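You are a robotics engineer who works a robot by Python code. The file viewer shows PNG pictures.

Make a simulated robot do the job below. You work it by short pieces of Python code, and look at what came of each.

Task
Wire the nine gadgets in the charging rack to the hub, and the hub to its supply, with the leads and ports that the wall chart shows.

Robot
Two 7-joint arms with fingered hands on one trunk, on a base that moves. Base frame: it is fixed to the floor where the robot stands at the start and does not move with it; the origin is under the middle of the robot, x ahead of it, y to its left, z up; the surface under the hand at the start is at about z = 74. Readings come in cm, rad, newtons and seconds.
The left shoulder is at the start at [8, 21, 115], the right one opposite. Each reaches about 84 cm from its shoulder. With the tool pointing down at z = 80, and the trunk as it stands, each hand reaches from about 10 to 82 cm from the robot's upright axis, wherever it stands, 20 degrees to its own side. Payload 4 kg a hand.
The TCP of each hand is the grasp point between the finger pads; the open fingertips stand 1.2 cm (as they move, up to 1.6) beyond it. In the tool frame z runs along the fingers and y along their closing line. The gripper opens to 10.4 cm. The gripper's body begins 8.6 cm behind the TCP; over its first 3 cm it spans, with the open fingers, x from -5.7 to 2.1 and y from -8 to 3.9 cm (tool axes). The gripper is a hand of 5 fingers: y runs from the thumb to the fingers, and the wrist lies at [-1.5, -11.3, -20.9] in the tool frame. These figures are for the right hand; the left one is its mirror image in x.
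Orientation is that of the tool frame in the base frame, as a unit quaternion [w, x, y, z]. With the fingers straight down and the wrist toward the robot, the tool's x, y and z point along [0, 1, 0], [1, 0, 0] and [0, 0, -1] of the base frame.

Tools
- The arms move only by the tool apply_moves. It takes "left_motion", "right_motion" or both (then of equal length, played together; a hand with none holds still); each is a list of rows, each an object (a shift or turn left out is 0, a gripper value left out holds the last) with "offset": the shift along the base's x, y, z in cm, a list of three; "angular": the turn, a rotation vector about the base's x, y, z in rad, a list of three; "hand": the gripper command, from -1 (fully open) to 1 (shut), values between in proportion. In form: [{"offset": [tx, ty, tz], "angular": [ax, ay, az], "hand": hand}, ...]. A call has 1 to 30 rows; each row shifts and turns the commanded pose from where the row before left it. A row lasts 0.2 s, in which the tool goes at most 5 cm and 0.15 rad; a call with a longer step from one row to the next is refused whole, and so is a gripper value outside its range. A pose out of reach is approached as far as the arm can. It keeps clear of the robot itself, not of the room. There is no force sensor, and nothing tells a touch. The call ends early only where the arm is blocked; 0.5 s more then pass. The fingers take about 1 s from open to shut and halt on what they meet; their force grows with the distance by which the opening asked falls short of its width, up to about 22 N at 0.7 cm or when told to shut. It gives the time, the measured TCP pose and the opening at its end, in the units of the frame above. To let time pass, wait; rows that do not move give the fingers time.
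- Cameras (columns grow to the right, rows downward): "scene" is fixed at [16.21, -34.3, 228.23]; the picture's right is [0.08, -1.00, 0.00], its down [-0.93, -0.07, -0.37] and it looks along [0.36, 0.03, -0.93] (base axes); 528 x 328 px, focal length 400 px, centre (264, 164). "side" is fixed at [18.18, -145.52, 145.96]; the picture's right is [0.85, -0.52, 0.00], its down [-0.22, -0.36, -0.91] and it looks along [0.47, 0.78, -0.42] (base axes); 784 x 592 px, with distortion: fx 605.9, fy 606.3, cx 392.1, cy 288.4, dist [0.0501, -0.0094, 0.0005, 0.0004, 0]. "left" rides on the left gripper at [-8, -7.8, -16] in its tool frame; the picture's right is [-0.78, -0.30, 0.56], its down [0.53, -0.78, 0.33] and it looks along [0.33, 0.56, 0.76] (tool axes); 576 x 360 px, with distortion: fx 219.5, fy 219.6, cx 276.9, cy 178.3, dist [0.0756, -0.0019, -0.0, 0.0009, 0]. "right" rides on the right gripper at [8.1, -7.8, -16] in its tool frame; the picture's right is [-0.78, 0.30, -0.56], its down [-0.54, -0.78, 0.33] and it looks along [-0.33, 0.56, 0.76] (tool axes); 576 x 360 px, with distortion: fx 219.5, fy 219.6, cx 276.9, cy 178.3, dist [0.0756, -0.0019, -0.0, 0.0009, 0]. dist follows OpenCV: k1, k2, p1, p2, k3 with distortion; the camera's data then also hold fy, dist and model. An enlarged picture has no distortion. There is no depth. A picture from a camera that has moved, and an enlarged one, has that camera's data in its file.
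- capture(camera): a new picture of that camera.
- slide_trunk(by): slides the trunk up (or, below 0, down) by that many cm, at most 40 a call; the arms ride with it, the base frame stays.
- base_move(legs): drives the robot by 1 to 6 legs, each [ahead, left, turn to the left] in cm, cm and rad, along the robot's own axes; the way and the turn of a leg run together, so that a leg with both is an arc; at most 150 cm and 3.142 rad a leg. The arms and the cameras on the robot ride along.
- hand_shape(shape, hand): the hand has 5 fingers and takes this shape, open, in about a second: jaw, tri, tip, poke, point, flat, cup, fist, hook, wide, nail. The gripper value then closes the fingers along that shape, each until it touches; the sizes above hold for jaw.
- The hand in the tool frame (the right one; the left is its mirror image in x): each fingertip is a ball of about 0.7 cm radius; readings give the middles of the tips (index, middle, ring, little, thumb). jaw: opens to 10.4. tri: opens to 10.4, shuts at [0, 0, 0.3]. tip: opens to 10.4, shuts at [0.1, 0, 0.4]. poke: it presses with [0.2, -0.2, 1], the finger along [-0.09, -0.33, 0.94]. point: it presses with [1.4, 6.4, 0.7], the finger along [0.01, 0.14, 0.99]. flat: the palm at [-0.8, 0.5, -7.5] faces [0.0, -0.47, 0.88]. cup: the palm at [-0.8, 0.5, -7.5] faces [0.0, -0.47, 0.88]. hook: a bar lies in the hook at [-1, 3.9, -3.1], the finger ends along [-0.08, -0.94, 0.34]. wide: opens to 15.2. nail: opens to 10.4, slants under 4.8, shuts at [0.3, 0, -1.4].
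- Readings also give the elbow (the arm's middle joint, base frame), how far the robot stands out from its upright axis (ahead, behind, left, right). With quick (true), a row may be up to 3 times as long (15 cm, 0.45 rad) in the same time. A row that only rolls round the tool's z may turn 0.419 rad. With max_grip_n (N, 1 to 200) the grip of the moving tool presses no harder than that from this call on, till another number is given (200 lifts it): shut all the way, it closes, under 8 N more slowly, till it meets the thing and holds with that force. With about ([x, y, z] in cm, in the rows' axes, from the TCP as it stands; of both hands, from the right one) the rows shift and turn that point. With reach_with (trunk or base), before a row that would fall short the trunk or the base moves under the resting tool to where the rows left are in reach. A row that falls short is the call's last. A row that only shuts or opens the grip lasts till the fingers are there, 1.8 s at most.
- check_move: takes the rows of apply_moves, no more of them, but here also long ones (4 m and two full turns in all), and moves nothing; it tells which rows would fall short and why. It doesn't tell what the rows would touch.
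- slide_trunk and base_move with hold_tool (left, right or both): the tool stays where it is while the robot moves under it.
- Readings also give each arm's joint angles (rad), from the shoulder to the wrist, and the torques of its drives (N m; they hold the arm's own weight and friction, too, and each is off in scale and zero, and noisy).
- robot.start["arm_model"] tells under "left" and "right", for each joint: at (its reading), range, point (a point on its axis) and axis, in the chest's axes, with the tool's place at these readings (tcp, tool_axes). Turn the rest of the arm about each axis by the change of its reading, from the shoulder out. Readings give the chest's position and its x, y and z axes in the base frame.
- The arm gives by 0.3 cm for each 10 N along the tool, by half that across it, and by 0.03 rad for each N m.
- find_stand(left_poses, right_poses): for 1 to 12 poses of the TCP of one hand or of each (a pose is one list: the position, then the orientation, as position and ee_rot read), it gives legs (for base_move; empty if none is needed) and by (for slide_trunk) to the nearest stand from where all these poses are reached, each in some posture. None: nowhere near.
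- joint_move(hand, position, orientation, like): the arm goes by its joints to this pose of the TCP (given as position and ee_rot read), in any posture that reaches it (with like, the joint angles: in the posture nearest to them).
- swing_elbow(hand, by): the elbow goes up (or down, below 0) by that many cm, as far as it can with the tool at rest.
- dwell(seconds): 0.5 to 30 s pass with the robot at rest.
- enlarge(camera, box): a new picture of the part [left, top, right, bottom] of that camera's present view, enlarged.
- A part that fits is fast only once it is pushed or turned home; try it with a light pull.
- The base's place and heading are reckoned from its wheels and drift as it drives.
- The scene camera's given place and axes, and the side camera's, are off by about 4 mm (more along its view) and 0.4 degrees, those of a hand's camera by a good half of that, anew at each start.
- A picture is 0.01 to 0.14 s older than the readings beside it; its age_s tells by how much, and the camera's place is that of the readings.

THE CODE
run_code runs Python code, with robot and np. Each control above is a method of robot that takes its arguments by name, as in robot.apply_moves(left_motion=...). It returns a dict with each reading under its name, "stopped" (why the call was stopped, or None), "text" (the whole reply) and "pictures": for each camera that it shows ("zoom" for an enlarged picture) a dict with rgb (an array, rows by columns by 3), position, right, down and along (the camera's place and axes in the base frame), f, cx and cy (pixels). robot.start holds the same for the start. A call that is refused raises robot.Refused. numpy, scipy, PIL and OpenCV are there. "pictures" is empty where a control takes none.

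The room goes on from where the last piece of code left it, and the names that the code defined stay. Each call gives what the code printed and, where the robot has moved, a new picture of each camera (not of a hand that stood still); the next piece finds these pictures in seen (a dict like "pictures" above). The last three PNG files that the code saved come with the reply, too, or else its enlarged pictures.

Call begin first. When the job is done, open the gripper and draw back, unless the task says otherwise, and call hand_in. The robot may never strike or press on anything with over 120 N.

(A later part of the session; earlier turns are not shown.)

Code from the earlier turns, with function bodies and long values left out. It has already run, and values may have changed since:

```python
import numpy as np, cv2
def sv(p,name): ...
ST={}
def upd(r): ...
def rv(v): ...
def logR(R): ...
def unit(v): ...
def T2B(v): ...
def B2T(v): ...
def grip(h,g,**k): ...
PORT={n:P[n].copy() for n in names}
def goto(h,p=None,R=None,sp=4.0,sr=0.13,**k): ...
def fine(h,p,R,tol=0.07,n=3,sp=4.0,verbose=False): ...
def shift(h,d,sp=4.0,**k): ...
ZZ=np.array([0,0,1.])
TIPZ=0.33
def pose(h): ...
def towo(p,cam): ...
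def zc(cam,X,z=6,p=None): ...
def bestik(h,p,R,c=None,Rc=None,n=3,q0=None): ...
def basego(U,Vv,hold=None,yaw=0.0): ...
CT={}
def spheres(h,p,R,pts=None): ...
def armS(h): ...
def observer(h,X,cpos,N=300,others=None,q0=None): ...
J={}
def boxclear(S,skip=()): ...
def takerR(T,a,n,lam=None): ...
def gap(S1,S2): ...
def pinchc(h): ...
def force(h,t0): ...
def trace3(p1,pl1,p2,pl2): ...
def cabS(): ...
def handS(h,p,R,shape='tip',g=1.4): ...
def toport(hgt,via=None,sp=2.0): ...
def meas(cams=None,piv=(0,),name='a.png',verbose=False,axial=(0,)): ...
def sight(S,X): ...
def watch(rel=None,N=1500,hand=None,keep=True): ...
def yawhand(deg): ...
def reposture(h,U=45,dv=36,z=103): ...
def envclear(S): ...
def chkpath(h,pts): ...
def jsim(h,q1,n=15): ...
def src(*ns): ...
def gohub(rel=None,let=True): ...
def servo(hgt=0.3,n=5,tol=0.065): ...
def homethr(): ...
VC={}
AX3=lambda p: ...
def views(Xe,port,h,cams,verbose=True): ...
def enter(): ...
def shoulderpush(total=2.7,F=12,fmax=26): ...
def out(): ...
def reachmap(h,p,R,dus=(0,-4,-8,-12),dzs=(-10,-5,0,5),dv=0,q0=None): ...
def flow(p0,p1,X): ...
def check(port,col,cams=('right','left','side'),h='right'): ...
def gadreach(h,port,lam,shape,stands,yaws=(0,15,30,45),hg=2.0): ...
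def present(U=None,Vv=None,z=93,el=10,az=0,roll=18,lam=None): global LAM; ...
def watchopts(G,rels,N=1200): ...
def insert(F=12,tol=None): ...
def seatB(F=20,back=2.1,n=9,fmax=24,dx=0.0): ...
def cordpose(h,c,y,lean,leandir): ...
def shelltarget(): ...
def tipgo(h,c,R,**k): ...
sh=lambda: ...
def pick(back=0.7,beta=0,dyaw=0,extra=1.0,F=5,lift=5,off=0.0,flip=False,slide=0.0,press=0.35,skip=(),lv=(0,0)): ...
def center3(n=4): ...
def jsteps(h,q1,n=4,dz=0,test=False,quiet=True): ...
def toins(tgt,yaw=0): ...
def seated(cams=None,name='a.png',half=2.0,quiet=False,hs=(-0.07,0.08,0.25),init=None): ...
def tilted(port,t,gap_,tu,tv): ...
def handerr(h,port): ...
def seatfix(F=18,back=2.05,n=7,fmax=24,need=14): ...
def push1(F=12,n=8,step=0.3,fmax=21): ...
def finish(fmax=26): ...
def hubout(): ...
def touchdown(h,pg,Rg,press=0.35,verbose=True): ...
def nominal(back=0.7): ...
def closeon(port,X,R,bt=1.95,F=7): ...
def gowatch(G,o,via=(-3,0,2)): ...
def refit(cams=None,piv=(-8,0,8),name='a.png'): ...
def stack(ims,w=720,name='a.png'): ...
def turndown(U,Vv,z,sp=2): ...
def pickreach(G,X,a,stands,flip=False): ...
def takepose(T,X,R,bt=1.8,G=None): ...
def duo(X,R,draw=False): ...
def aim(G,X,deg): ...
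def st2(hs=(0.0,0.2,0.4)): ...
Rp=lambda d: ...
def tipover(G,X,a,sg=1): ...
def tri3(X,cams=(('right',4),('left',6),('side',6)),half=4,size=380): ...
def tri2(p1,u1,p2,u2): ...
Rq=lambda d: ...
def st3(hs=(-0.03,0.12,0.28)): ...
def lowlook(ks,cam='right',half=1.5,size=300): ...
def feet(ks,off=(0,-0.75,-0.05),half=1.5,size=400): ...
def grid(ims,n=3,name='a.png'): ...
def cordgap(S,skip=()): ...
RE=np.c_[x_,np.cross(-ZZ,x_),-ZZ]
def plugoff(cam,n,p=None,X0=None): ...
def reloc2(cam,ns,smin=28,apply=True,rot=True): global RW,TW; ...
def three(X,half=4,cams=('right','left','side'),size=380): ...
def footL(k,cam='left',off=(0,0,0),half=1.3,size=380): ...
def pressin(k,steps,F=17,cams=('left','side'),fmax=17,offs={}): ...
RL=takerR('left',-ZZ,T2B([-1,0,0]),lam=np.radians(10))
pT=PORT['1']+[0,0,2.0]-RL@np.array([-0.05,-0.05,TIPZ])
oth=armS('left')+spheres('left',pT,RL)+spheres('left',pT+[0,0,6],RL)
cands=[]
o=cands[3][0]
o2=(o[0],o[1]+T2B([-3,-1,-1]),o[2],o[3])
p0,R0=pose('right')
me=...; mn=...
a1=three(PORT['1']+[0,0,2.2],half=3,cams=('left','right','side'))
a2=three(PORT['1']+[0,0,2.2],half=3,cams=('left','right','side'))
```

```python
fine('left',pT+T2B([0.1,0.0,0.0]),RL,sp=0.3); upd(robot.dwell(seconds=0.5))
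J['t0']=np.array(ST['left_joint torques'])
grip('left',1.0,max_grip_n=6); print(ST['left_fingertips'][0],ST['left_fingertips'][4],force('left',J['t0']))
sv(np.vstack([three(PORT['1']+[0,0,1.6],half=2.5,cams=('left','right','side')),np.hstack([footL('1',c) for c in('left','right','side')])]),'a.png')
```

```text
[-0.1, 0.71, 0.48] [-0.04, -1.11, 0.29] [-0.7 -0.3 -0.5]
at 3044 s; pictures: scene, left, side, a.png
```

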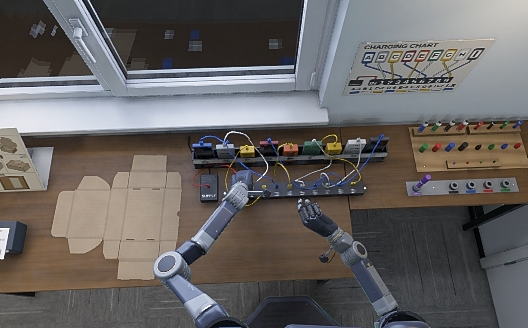

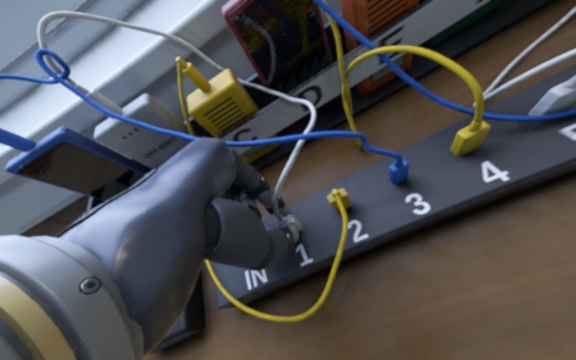

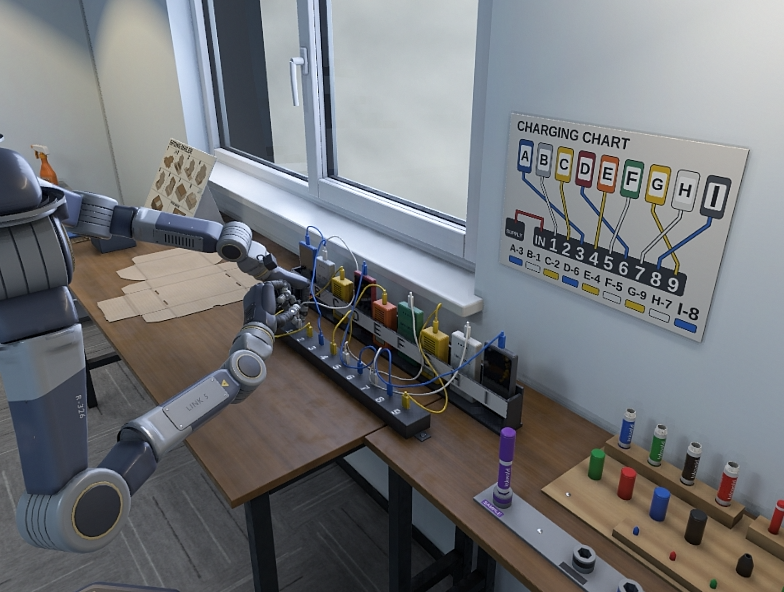

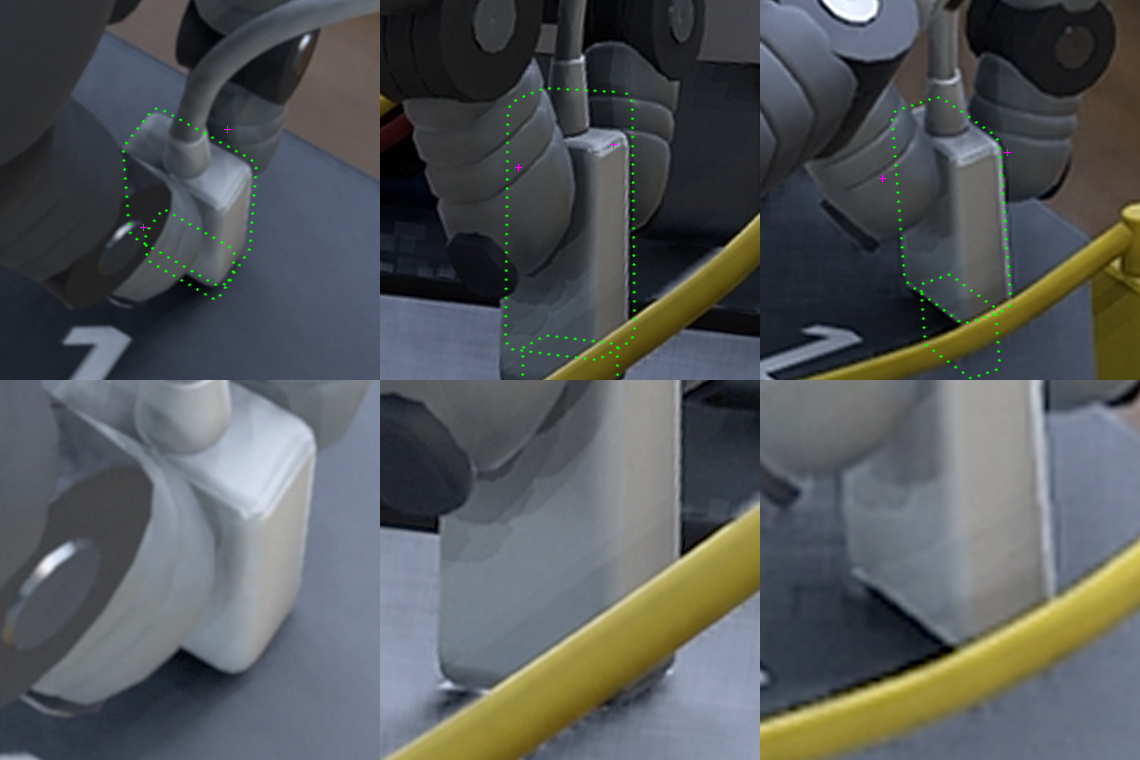

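```python
shift('right',T2B([0,-1,2.5]),sp=1.5)
shift('left',T2B([-0.1,0.03,-0.08]),sp=0.13)
sv(pressin('1',[(0,0.08,-0.15),(0,0.05,-0.2),(0,0,-0.2),(0,0,-0.15)],cams=('right','side'),fmax=13,offs={'right':(0,0,-0.4)}),'a.png')
```

```text
[-1.9  0.8 -3.4] [-0.08, 0.58, 0.37] [-0.05, -1.11, 0.25] [0.18 0.07 1.97]
[-0.1  0.6 -7.1] [-0.08, 0.58, 0.37] [-0.05, -1.11, 0.25] [0.22 0.09 1.93]
[  1.2  -0.7 -10.6] [-0.08, 0.58, 0.37] [-0.05, -1.11, 0.25] [0.14 0.01 1.73]
[  1.1  -0.3 -12.2] [-0.08, 0.58, 0.37] [-0.05, -1.11, 0.25] [0.15 0.   1.7 ]
at 3049 s; pictures: scene, right, side, a.png
```

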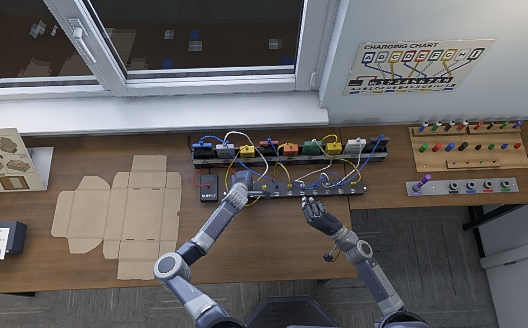

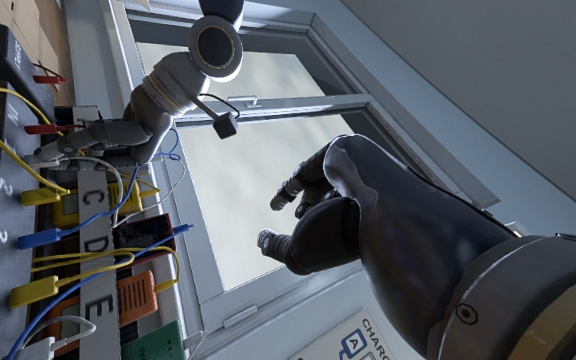

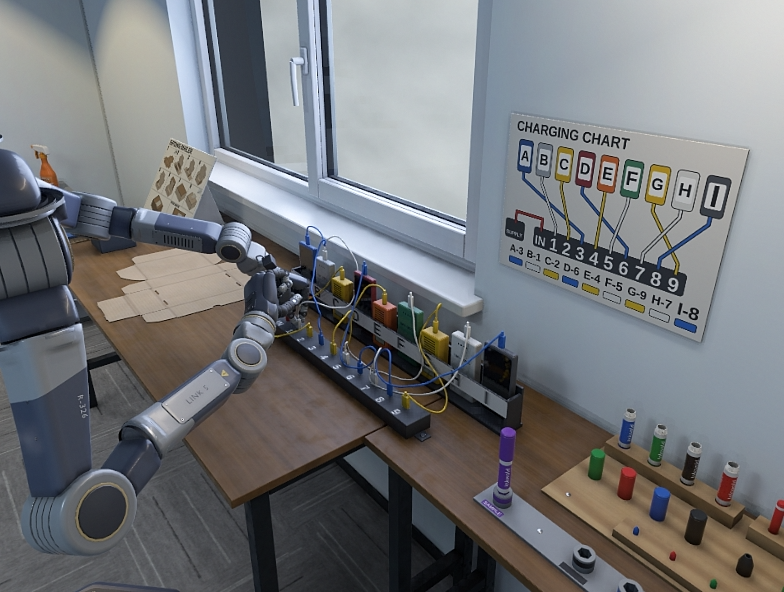

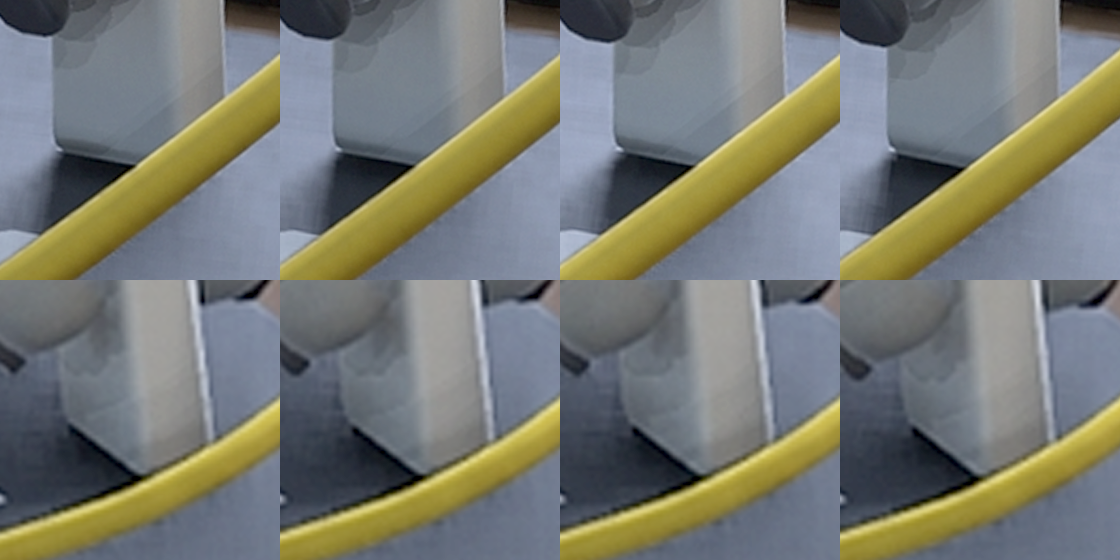

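```python
h='left'
im,g,tl,f=st3(hs=(-0.05,0.05)); sv(im,'a.png')
```

```text
-0.03 [24. 14. 22.] [2.2 0.5] [  1.1  -0.3 -12.2] [-0.08, 0.58, 0.37] [-0.05, -1.11, 0.25] [0.15 0.   1.7 ]
at 3049 s; pictures: a.png
```

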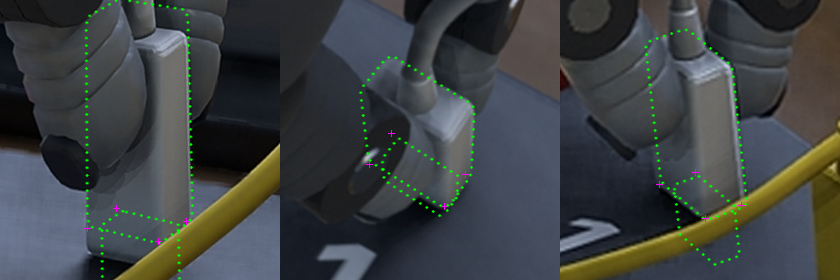

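```python
a1=pressin('1',[(0.08,0,-0.12)],F=None,cams=('right','side'),fmax=16,offs={'right':(0,0,-0.4)})
shift('left',T2B([0,0,0.35]),sp=0.13); print(force('left',J['t0']))
grip('left',0.68); print(ST['left_fingertips'][0],ST['left_fingertips'][4])
shift('left',T2B([0,0.1,1.3]),sp=0.4); shift('left',T2B([-0.3,0.5,2.2]),sp=0.7); shift('left',T2B([-2.2,0.2,2.8]),sp=1.0); shift('left',T2B([-1.5,0,6]),sp=1.5)
robot.dwell(seconds=0.5)
a2=np.vstack([footL('1','right',off=(0,0,-0.4),size=280),footL('1','side',size=280)])
sv(np.hstack([a1,a2]),'a.png')
```

```text
[  1.8  -0.6 -15.6] [-0.08, 0.58, 0.37] [-0.05, -1.11, 0.25] [0.15 0.12 1.74]
[-0.4  1.1 -6. ]
[-0.15, 1.57, 0.36] [0.03, -1.68, 0.28]
at 3057 s; pictures: scene, left, side, a.png
```

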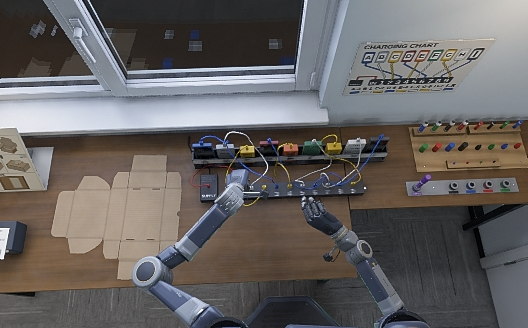

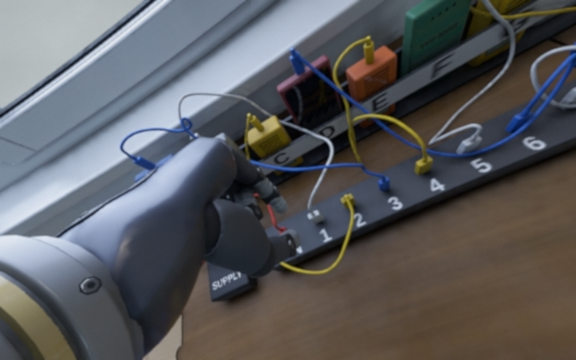

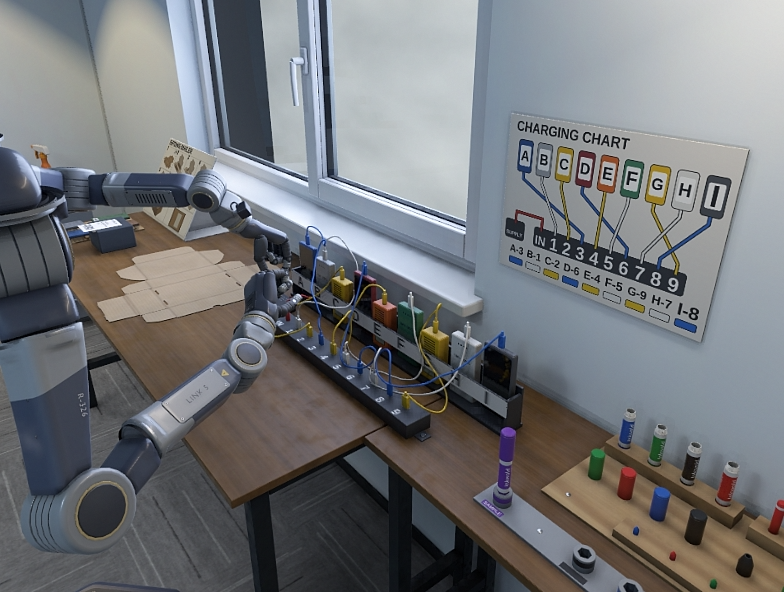

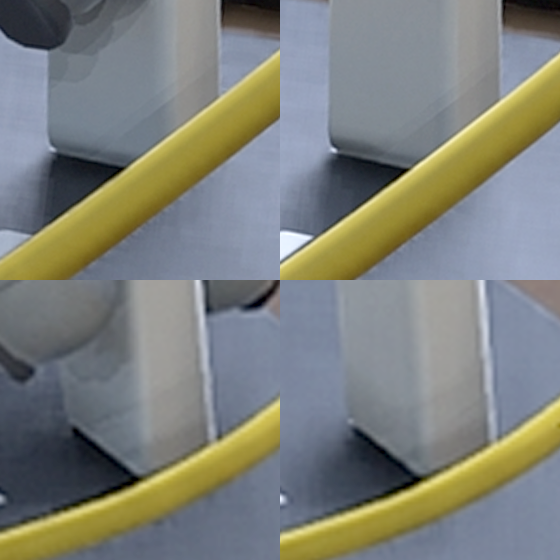

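```python
shift('left',T2B([-10,5,8]),sp=3)
shift('right',T2B([-3,-8,4]),sp=3)
pS=zc('side',T2B([68,-70,84]),4); sv(pS,'a.png')
pz=towo(robot.enlarge(camera='scene',box=[265,120,395,210])['pictures']['zoom'],'scene'); sv(pz,'b.png')
CD={}
CD['yG']=trace3(pS,[(448,140),(449,110),(462,88),(467,80),(460,82),(450,100),(425,135),(400,175),(390,215),(395,270),(420,320),(460,375),(487,430),(490,480),(470,508),(430,508),(380,478),(328,436)],pz,[(283,84),(288,70),(280,56),(260,56),(240,68),(234,80),(238,105),(255,128),(290,140),(330,152),(360,180),(374,210),(365,226),(348,230)])
CD['wH']=trace3(pS,[(575,158),(572,200),(563,270),(545,335),(515,385),(470,420),(400,440),(330,437)],pz,[(369,70),(373,95),(372,130),(365,160),(345,190),(315,215),(290,233)])
for k,v in CD.items(): print(k,np.array([B2T(x) for x in v[::max(1,len(v)//18)]]).round(1).tolist())
res=[]
c=[PORT[n]+[0,0,z] for n in ('F','H','I','E') for z in(0.5,1.3,2.1,2.9,3.4)]; PLG=(np.array(c),np.full(len(c),0.7))
for hh in('right',):
    m=1 if hh=='right' else -1
    for lm in (0,10,20):
      for yw in (0,15,30,45):
        R=rv([0,0,-m*np.radians(yw)])@takerR(hh,-ZZ,T2B([-1,0,0]),lam=np.radians(lm)); p=PORT['G']+[0,0,1.8]-R@[0,0,0.33]
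        S=handS(hh,p,R,'tip',1.7); print(hh,lm,yw,cordgap(S),cordgap(handS(hh,p+[0,0,3],R,'tip',1.7)),'plugs',round(gap(S,PLG),1),boxclear(S,skip=('G',)),round(min(bestik(hh,p+[0,0,dz],R,n=2)[0] for dz in(0,8)),2))
```

```text
yG [[74.8, -66.3, 88.8], [74.8, -66.3, 90.4], [75.6, -66.1, 91.1], [76.4, -65.8, 91.4], [76.8, -65.0, 91.0], [77.4, -63.9, 89.8], [77.3, -62.7, 87.8], [77.2, -62.0, 86.5], [76.6, -61.6, 85.4], [75.3, -62.0, 84.2], [74.1, -62.9, 82.3], [73.5, -64.5, 80.0], [72.3, -66.9, 80.1], [71.6, -69.7, 79.4], [70.4, -72.5, 79.6], [71.7, -73.2, 76.3], [69.8, -75.5, 75.3], [67.3, -76.8, 75.5], [64.4, -77.1, 77.0], [62.4, -75.7, 78.8], [61.2, -74.3, 80.4], [61.3, -73.2, 80.3]]
wH [[75.1, -74.9, 90.7], [74.9, -75.1, 89.7], [74.4, -75.5, 88.5], [74.0, -75.8, 87.8], [73.5, -76.1, 86.2], [72.8, -76.3, 84.7], [72.1, -76.5, 83.3], [71.2, -76.5, 82.2], [70.4, -76.3, 81.0], [69.3, -76.0, 80.3], [68.8, -75.7, 79.9], [67.7, -74.9, 79.1], [67.1, -74.4, 78.8], [65.8, -73.2, 78.2], [64.7, -71.9, 78.0], [64.4, -71.0, 77.7], [64.0, -70.1, 77.5], [64.4, -69.7, 77.0], [64.8, -69.2, 76.6]]
right 0 0 {'yG': -0.0, 'wH': 3.7} {'yG': -0.4, 'wH': 5.3} plugs 3.0 {'rackback': 2.05, 'H': 3.24, 'F': 4.32, 'rack': 4.75} 0.36
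right 0 15 {'yG': 0.1, 'wH': 3.5} {'yG': 0.1, 'wH': 5.1} plugs 2.7 {'rackback': 2.05, 'H': 2.9, 'F': 4.12, 'rack': 4.75} 0.34
right 0 30 {'yG': 0.3, 'wH': 3.7} {'yG': 0.4, 'wH': 5.2} plugs 3.0 {'rackback': 2.05, 'H': 2.74, 'F': 3.56, 'rack': 4.75} 0.18
right 0 45 {'yG': 0.4, 'wH': 4.0} {'yG': 0.6, 'wH': 5.2} plugs 3.3 {'rackback': 2.05, 'H': 2.62, 'F': 3.01, 'rack': 4.75} -3.53
right 10 0 {'yG': 0.6, 'wH': 2.8} {'yG': -0.3, 'wH': 4.2} plugs 2.0 {'rackback': 2.07, 'H': 2.34, 'F': 4.37, 'rack': 4.77} 0.34
right 10 15 {'yG': 0.7, 'wH': 2.5} {'yG': 0.1, 'wH': 4.1} plugs 1.7 {'rackback': 2.07, 'H': 2.14, 'F': 4.19, 'rack': 4.77} 0.46
right 10 30 {'yG': 0.8, 'wH': 3.0} {'yG': 0.4, 'wH': 4.4} plugs 2.2 {'H': 2.04, 'rackback': 2.07, 'F': 3.73, 'rack': 4.77} 0.45
right 10 45 {'yG': 1.0, 'wH': 3.5} {'yG': 0.6, 'wH': 4.6} plugs 2.7 {'H': 2.07, 'rackback': 2.07, 'F': 3.22, 'rack': 4.77} 0.33
right 20 0 {'yG': 1.0, 'wH': 1.8} {'yG': -0.2, 'wH': 3.2} plugs 0.9 {'H': 1.42, 'rackback': 2.09, 'F': 4.37, 'rack': 4.79} 0.27
right 20 15 {'yG': 1.0, 'wH': 1.5} {'yG': 0.1, 'wH': 3.0} plugs 0.5 {'H': 1.37, 'rackback': 2.09, 'F': 4.2, 'rack': 4.79} 0.51
right 20 30 {'yG': 1.0, 'wH': 2.3} {'yG': 0.4, 'wH': 3.6} plugs 1.5 {'H': 1.3, 'rackback': 2.09, 'F': 3.76, 'rack': 4.79} 0.61
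right 20 45 {'yG': 1.1, 'wH': 3.0} {'yG': 0.6, 'wH': 4.0} plugs 2.2 {'H': 1.45, 'rackback': 2.09, 'F': 3.34, 'rack': 4.79} 0.59
at 3060 s; pictures: scene, right, left, side, a.png, b.png
```

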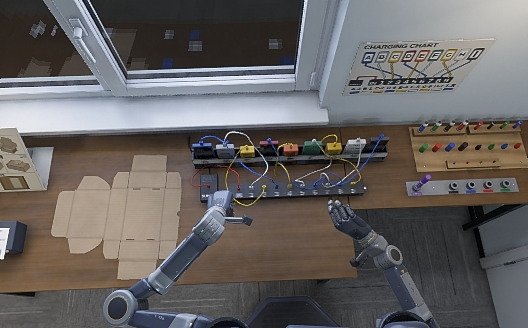

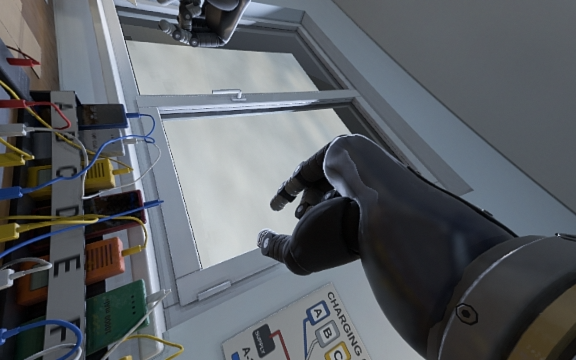

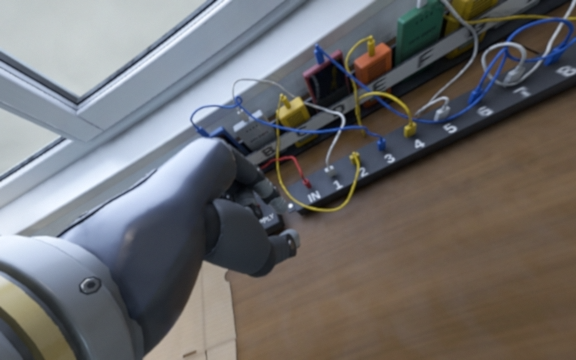

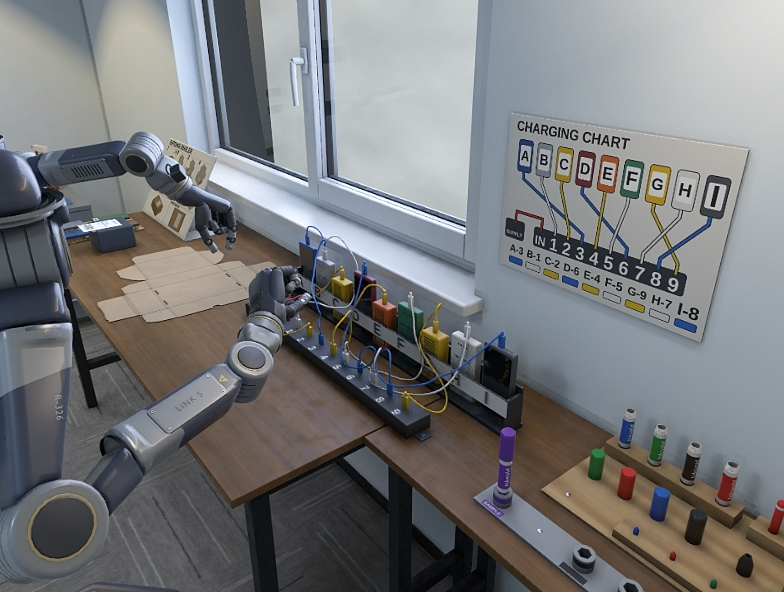

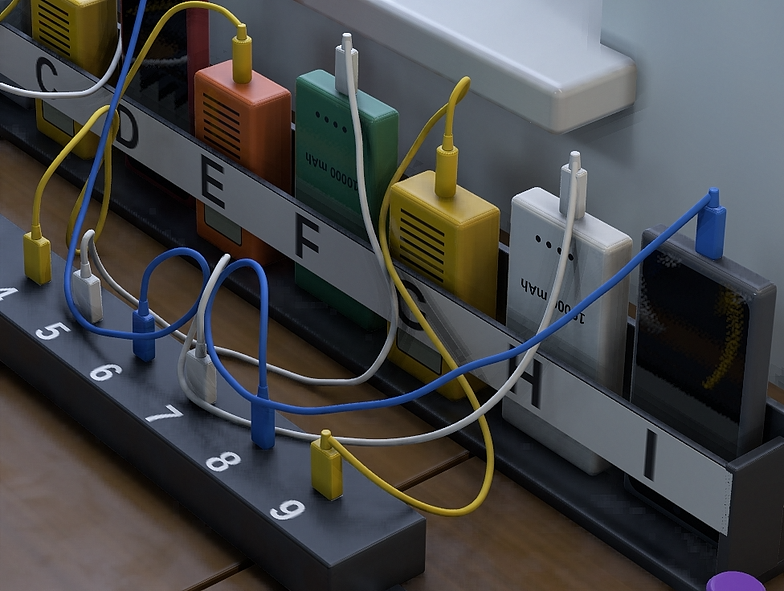

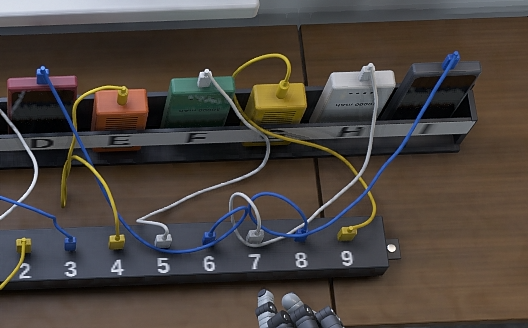

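```python
RG=rv([0,0,-np.radians(35)])@takerR('right',-ZZ,T2B([-1,0,0]),lam=np.radians(15))
print([B2T(RG[:,i]).round(2).tolist() for i in range(3)])
pT=PORT['G']+[0,0,1.9]-RG@np.array([0.05,-0.05,TIPZ])
p0,R0=pose('right'); m1=T2B([50,-70,104])
print(chkpath('right',[(m1,rv(logR(RG@R0.T)*0.9)@R0),(pT+T2B([-3,-1,13]),RG),(pT,RG)]))
q1=bestik('right',pT,RG,n=3); print(q1[0],q1[1].round(2),ST['right_joint angles'])
```

```text
[[0.55, 0.79, 0.26], [0.82, -0.57, 0.0], [0.15, 0.21, -0.97]]
every row is in reach
0.5334469835433049 [ 0.13  1.14 -0.76  0.57  0.29 -0.99  1.06] [1.724, 0.681, -1.995, 1.906, -0.436, 0.457, 0.262]
at 3060 s; pictures: scene, side
```

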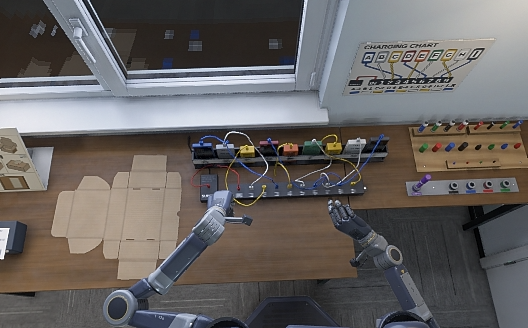

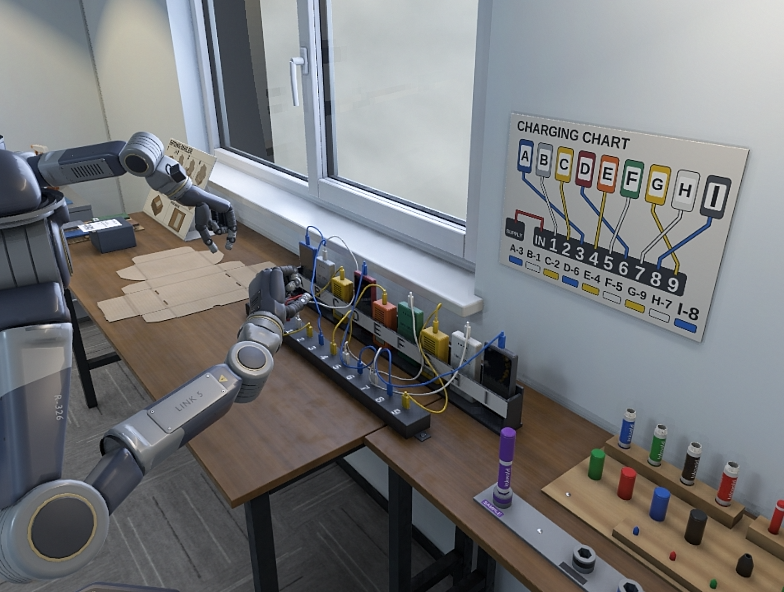

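```python
goto('right',m1,rv(logR(RG@R0.T)*0.9)@R0)
basego(1.0,-47.7)
goto('right',pT+T2B([-3,-1,12]),RG,sp=2.5); grip('right',0.6)
print(ST['right_joint angles'],ST['right_fingertips'][0],ST['right_fingertips'][4])
sv(reloc2('right',['E','F','G','D']),'a.png')
```

```text
base [  0.79 -47.55  -0.01] None
[0.3, 1.143, -0.745, 1.094, 0.318, -1.431, 1.044] [-0.02, 1.73, 0.37] [0.0, -1.81, 0.3]
   E [0.1  0.15 0.  ] [31.]
   F [0.14 0.16 0.  ] [35.]
   G [0.27 0.66 0.  ] [4.]
   D [0. 0. 0.] [0.]
reloc2 [-0.1  -0.17 -0.  ]
at 3068 s; pictures: scene, right, left, side, a.png
```

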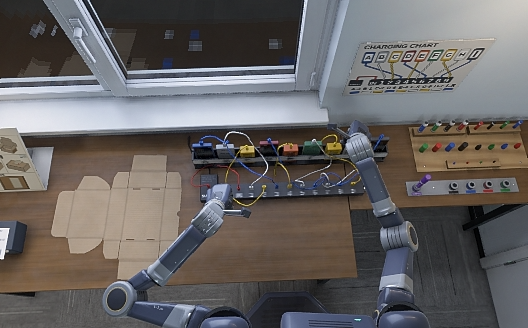

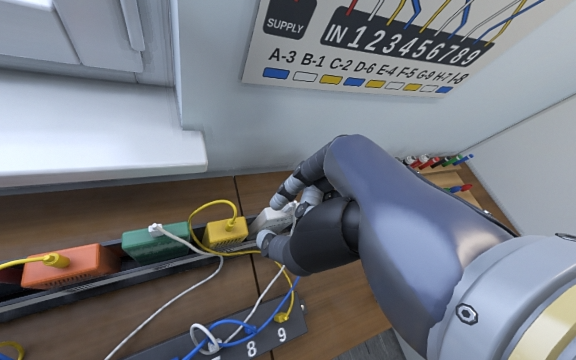

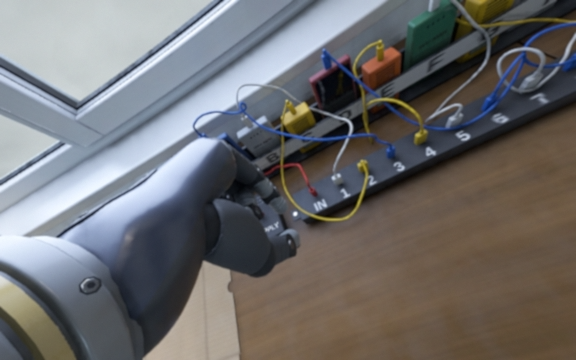

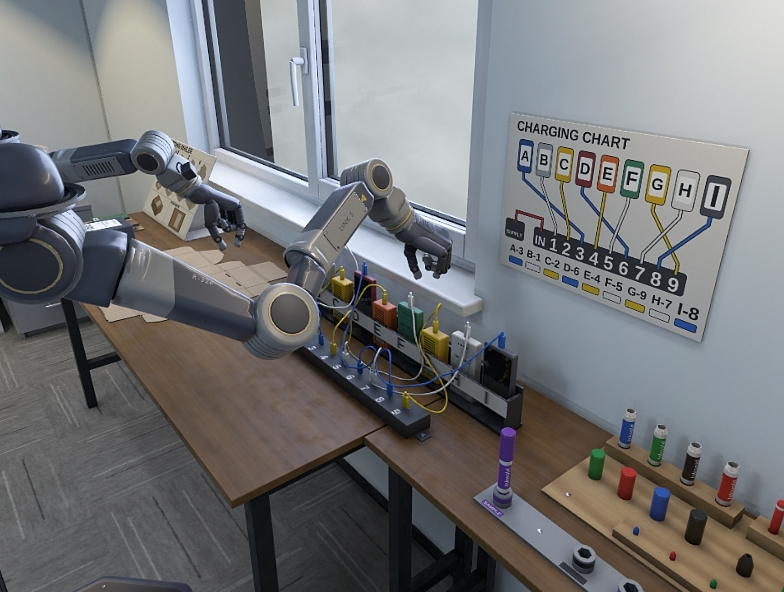

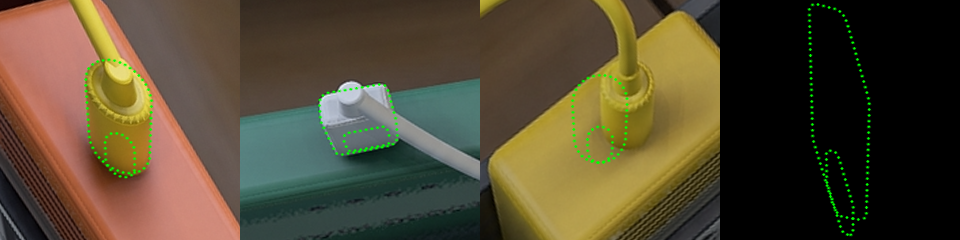

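```python
J.update(port='G',t='B',col='yellow',h='right',cams=('right','left','side'),X=PORT['G'].copy(),R=RE.copy()); VC.clear()
oth=armS('right')+spheres('right',pT,RG)+spheres('right',pT+[0,0,6],RG)
cands=[]
for rel in ([-26,18,8],[-30,20,9],[-28,12,9],[-24,24,9]):
    ob=observer('left',PORT['G']+[0,0,0.5],PORT['G']+T2B(rel),N=1500,others=oth,q0=ST['left_joint angles'])
    ob=[o for o in ob if o[4]>3.5]
    print(rel,len(ob),[(B2T(o[1]).round(0).tolist(),B2T(o[1]+o[2]@CT['left'][0]-PORT['G']).round(0).tolist(),round(o[4],1)) for o in ob[:3]]); cands.append(ob)
```

```text
[-26, 18, 8] 3 [([66.0, -49.0, 102.0], [-27.0, 19.0, 9.0], np.float64(3.9)), ([65.0, -48.0, 104.0], [-27.0, 16.0, 11.0], np.float64(4.6)), ([63.0, -52.0, 102.0], [-28.0, 19.0, 7.0], np.float64(3.7))]
[-30, 20, 9] 12 [([62.0, -45.0, 101.0], [-31.0, 19.0, 8.0], np.float64(4.1)), ([63.0, -45.0, 102.0], [-30.0, 20.0, 11.0], np.float64(4.2)), ([60.0, -48.0, 101.0], [-33.0, 19.0, 9.0], np.float64(5.6))]
[-28, 12, 9] 4 [([62.0, -48.0, 101.0], [-29.0, 11.0, 8.0], np.float64(3.9)), ([59.0, -48.0, 96.0], [-33.0, 9.0, 10.0], np.float64(4.3)), ([64.0, -48.0, 102.0], [-29.0, 13.0, 13.0], np.float64(3.9))]
[-24, 24, 9] 11 [([66.0, -49.0, 103.0], [-25.0, 25.0, 9.0], np.float64(4.1)), ([67.0, -46.0, 104.0], [-25.0, 21.0, 9.0], np.float64(5.0)), ([69.0, -46.0, 102.0], [-24.0, 22.0, 10.0], np.float64(3.7))]
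at 3068 s; pictures: none, as the robot has not moved
```

```python
o=cands[1][2]
p0,R0=pose('left'); mn=99;me=99
for f in np.linspace(0,1,9):
    S=spheres('left',p0*(1-f)+o[1]*f+T2B([-4,0,2])*(1-abs(2*f-1)),rv(logR(o[2]@R0.T)*f)@R0); mn=min(mn,min(np.linalg.norm(a-b)-r1-r2 for a,r1 in S for b,r2 in oth)); me=min(me,envclear(S))
print(mn,me)
if mn>4 and me>3: gowatch('left',o,via=(-4,0,2))
xg,yg=RG[:,0].copy(),RG[:,1].copy(); xg[2]=0; xg=unit(xg)
goto('right',pT-xg*1.2+[0,0,8],RG,sp=1.5); fine('right',pT-xg*1.0+[0,0,3.0],RG,sp=0.8)
im=reloc2('right',['F','E'],rot=False)
sv(three(PORT['G']+[0,0,2.8],half=3.6),'a.png')
```

```text
10.54067649881745 5.552623381728699
every row is in reach
cam [-33.32  19.39   8.99] [0.796, 0.681, -1.676, 1.593, -1.765, -0.501, 1.908]
   F [-0.04 -0.02  0.  ] [38.]
   E [-0.05  0.02  0.  ] [5.]
reloc2 [0.04 0.02 0.  ]
at 3077 s; pictures: scene, right, left, side, a.png
```

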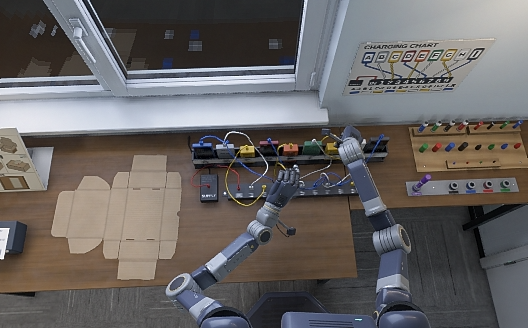

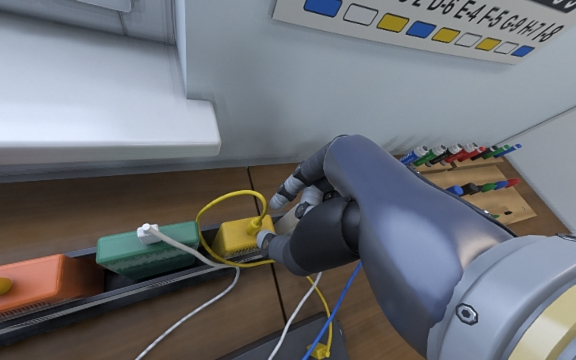

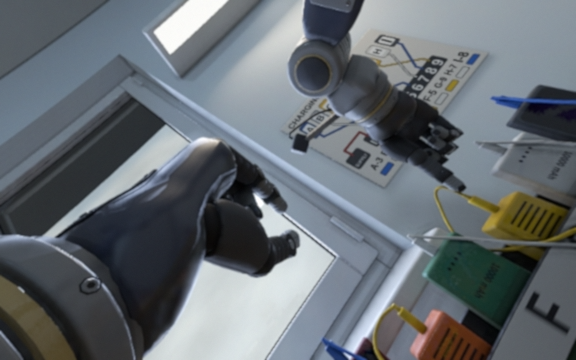

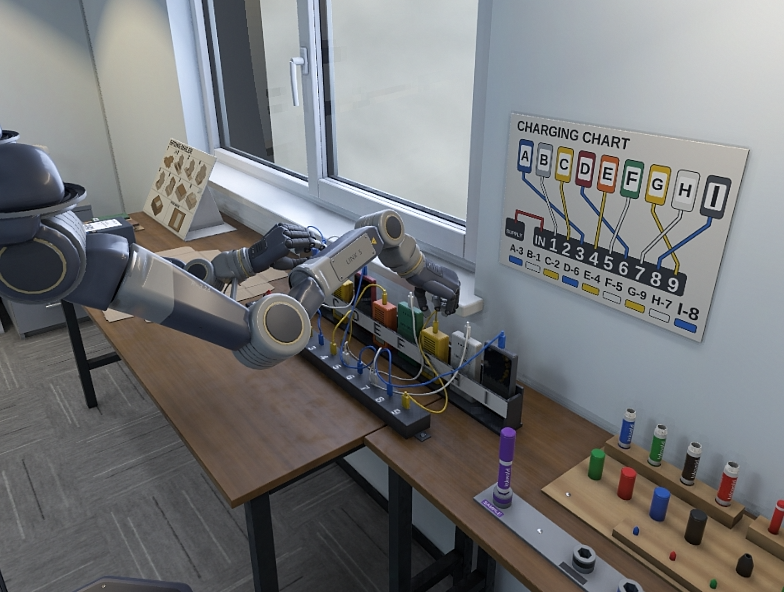

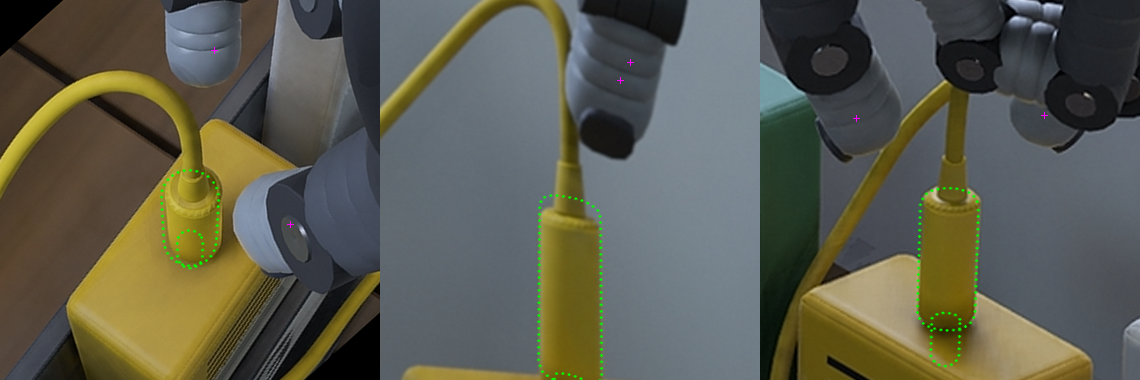

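```python
fine('right',pT-xg*0.6+[0,0,0.8],RG,sp=0.6); fine('right',pT-xg*0.12,RG,sp=0.3); upd(robot.dwell(seconds=0.5))
grip('right',0.69); print(ST['right_fingertips'][0],ST['right_fingertips'][4],B2T(pinchc('right')-PORT['G']))
sv(three(PORT['G']+[0,0,1.6],half=2.5),'a.png')
```

```text
[0.08, 1.01, 0.17] [-0.03, -1.33, 0.18] [ 0.13 -0.17  1.87]
at 3084 s; pictures: scene, right, side, a.png
```

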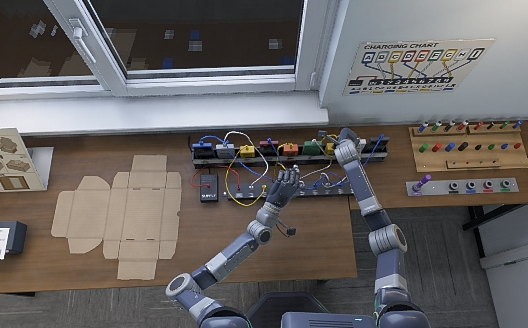

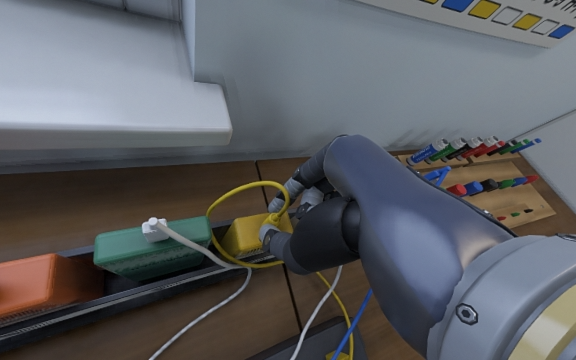

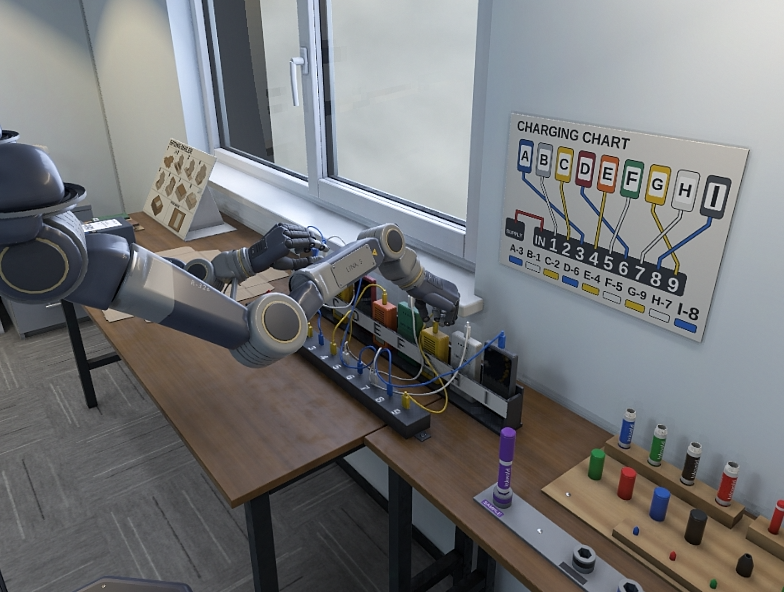

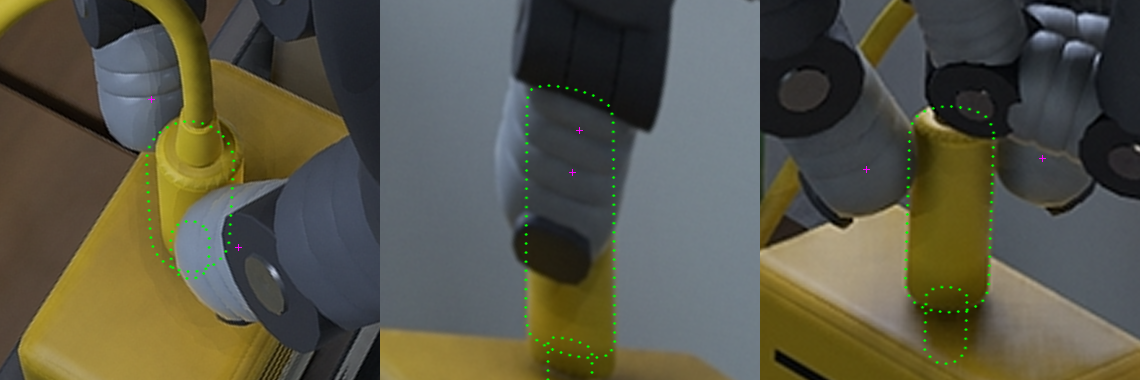

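```python
grip('right',0.64)
fine('right',pT-xg*0.32-yg*0.03+[0,0,0.08],RG,sp=0.2); upd(robot.dwell(seconds=0.5)); print(B2T(pinchc('right')-PORT['G']))
J['t0']=np.array(ST['right_joint torques']); a0=three(PORT['G']+[0,0,1.6],half=2.5)
grip('right',1.0,max_grip_n=4); print(ST['right_fingertips'][0],ST['right_fingertips'][4],force('right',J['t0']))
sv(np.vstack([a0,three(PORT['G']+[0,0,1.6],half=2.5),np.hstack([footL('G',c,off=(0,0,-0.3) if c=='left' else (0,0,0)) for c in('right','left','side')])]),'a.png')
```

```text
[ 0.06 -0.21  2.05]
[0.15, 0.88, 0.41] [0.03, -1.2, 0.28] [ 1.8 -0.4  1.6]
at 3089 s; pictures: scene, right, side, a.png
```

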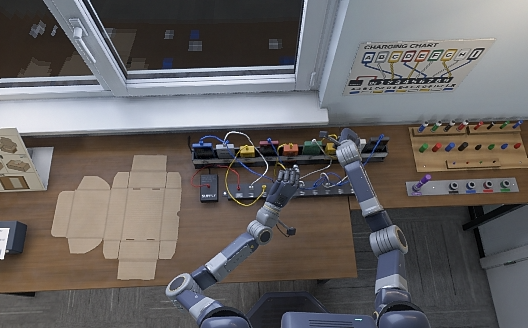

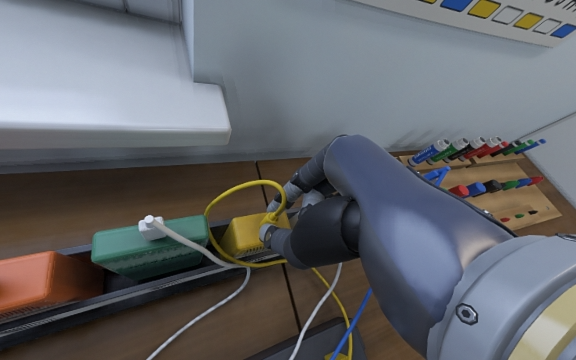

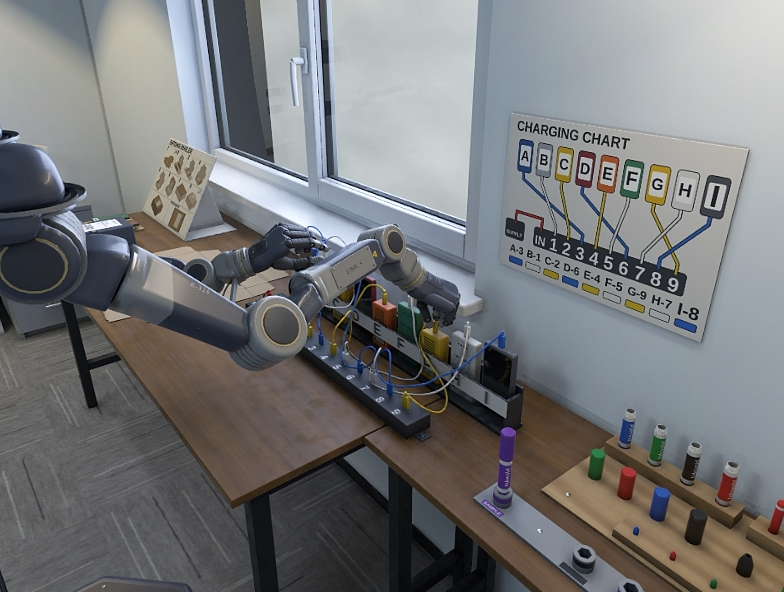

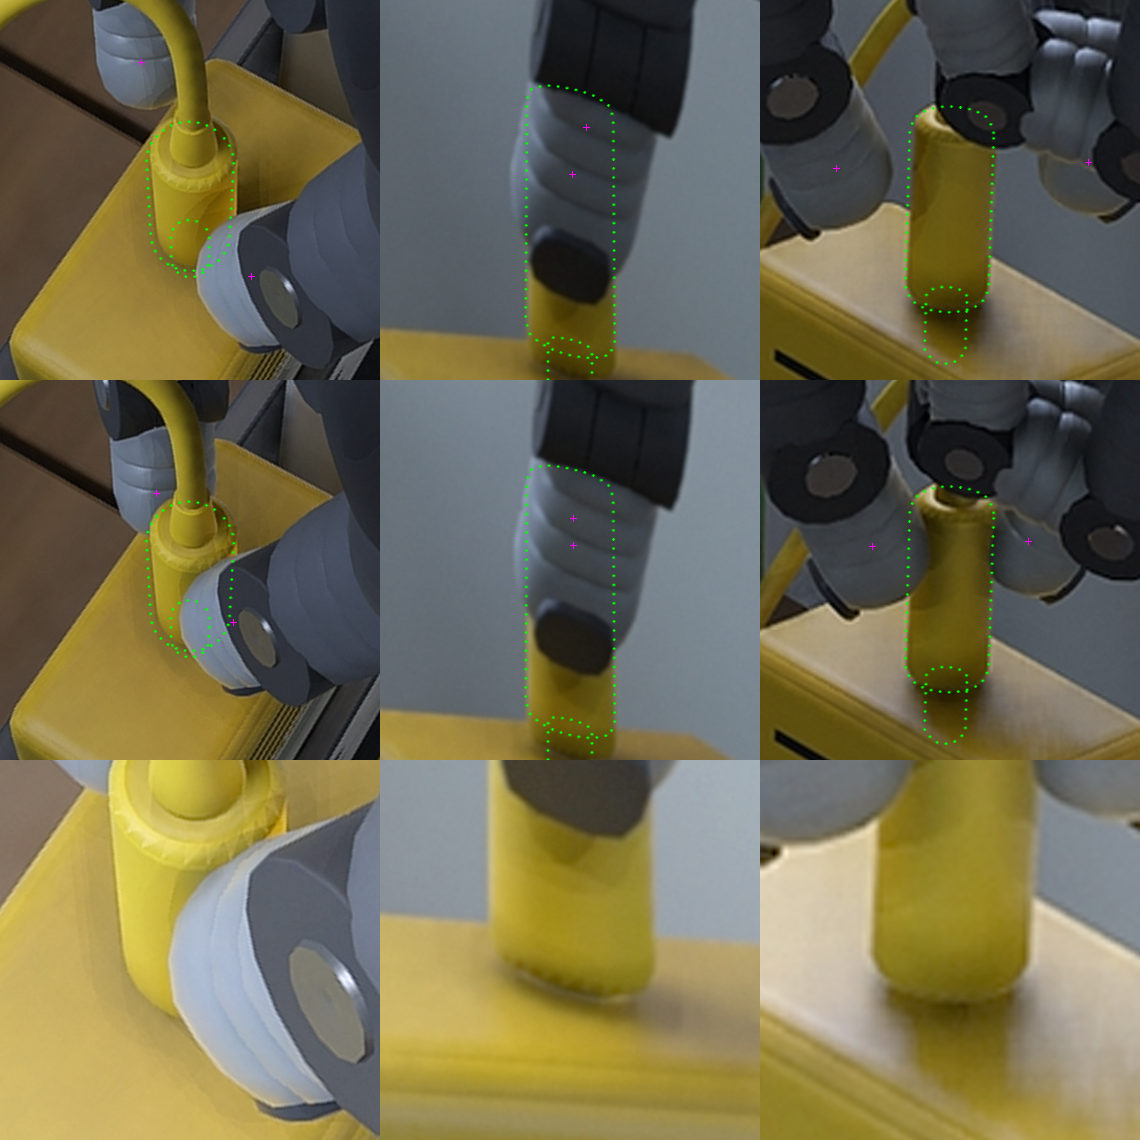

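```python
shift('right',-yg*0.06+[0,0,-0.1],sp=0.13)
sv(pressin('G',[(0,0,-0.15),(0,0,-0.2),(0,0,-0.2),(0,0,-0.15)],F=12,cams=('left','side'),fmax=11,offs={'left':(0,0,-0.3)}),'a.png')
```

```text
[ 3.6  0.5 -2.5] [0.15, 0.88, 0.41] [0.01, -1.05, 0.33] [-0.06 -0.43  1.9 ]
[ 3.7  0.2 -4.3] [0.15, 0.88, 0.41] [0.01, -1.05, 0.33] [-0.04 -0.43  1.87]
[ 2.7 -1.6 -6.1] [0.15, 0.88, 0.41] [0.01, -1.05, 0.33] [-0.01 -0.23  1.94]
[-0.3 -0.7 -6.4] [0.15, 0.88, 0.41] [0.01, -1.05, 0.33] [-0.01 -0.18  1.9 ]
at 3092 s; pictures: scene, side, a.png
```

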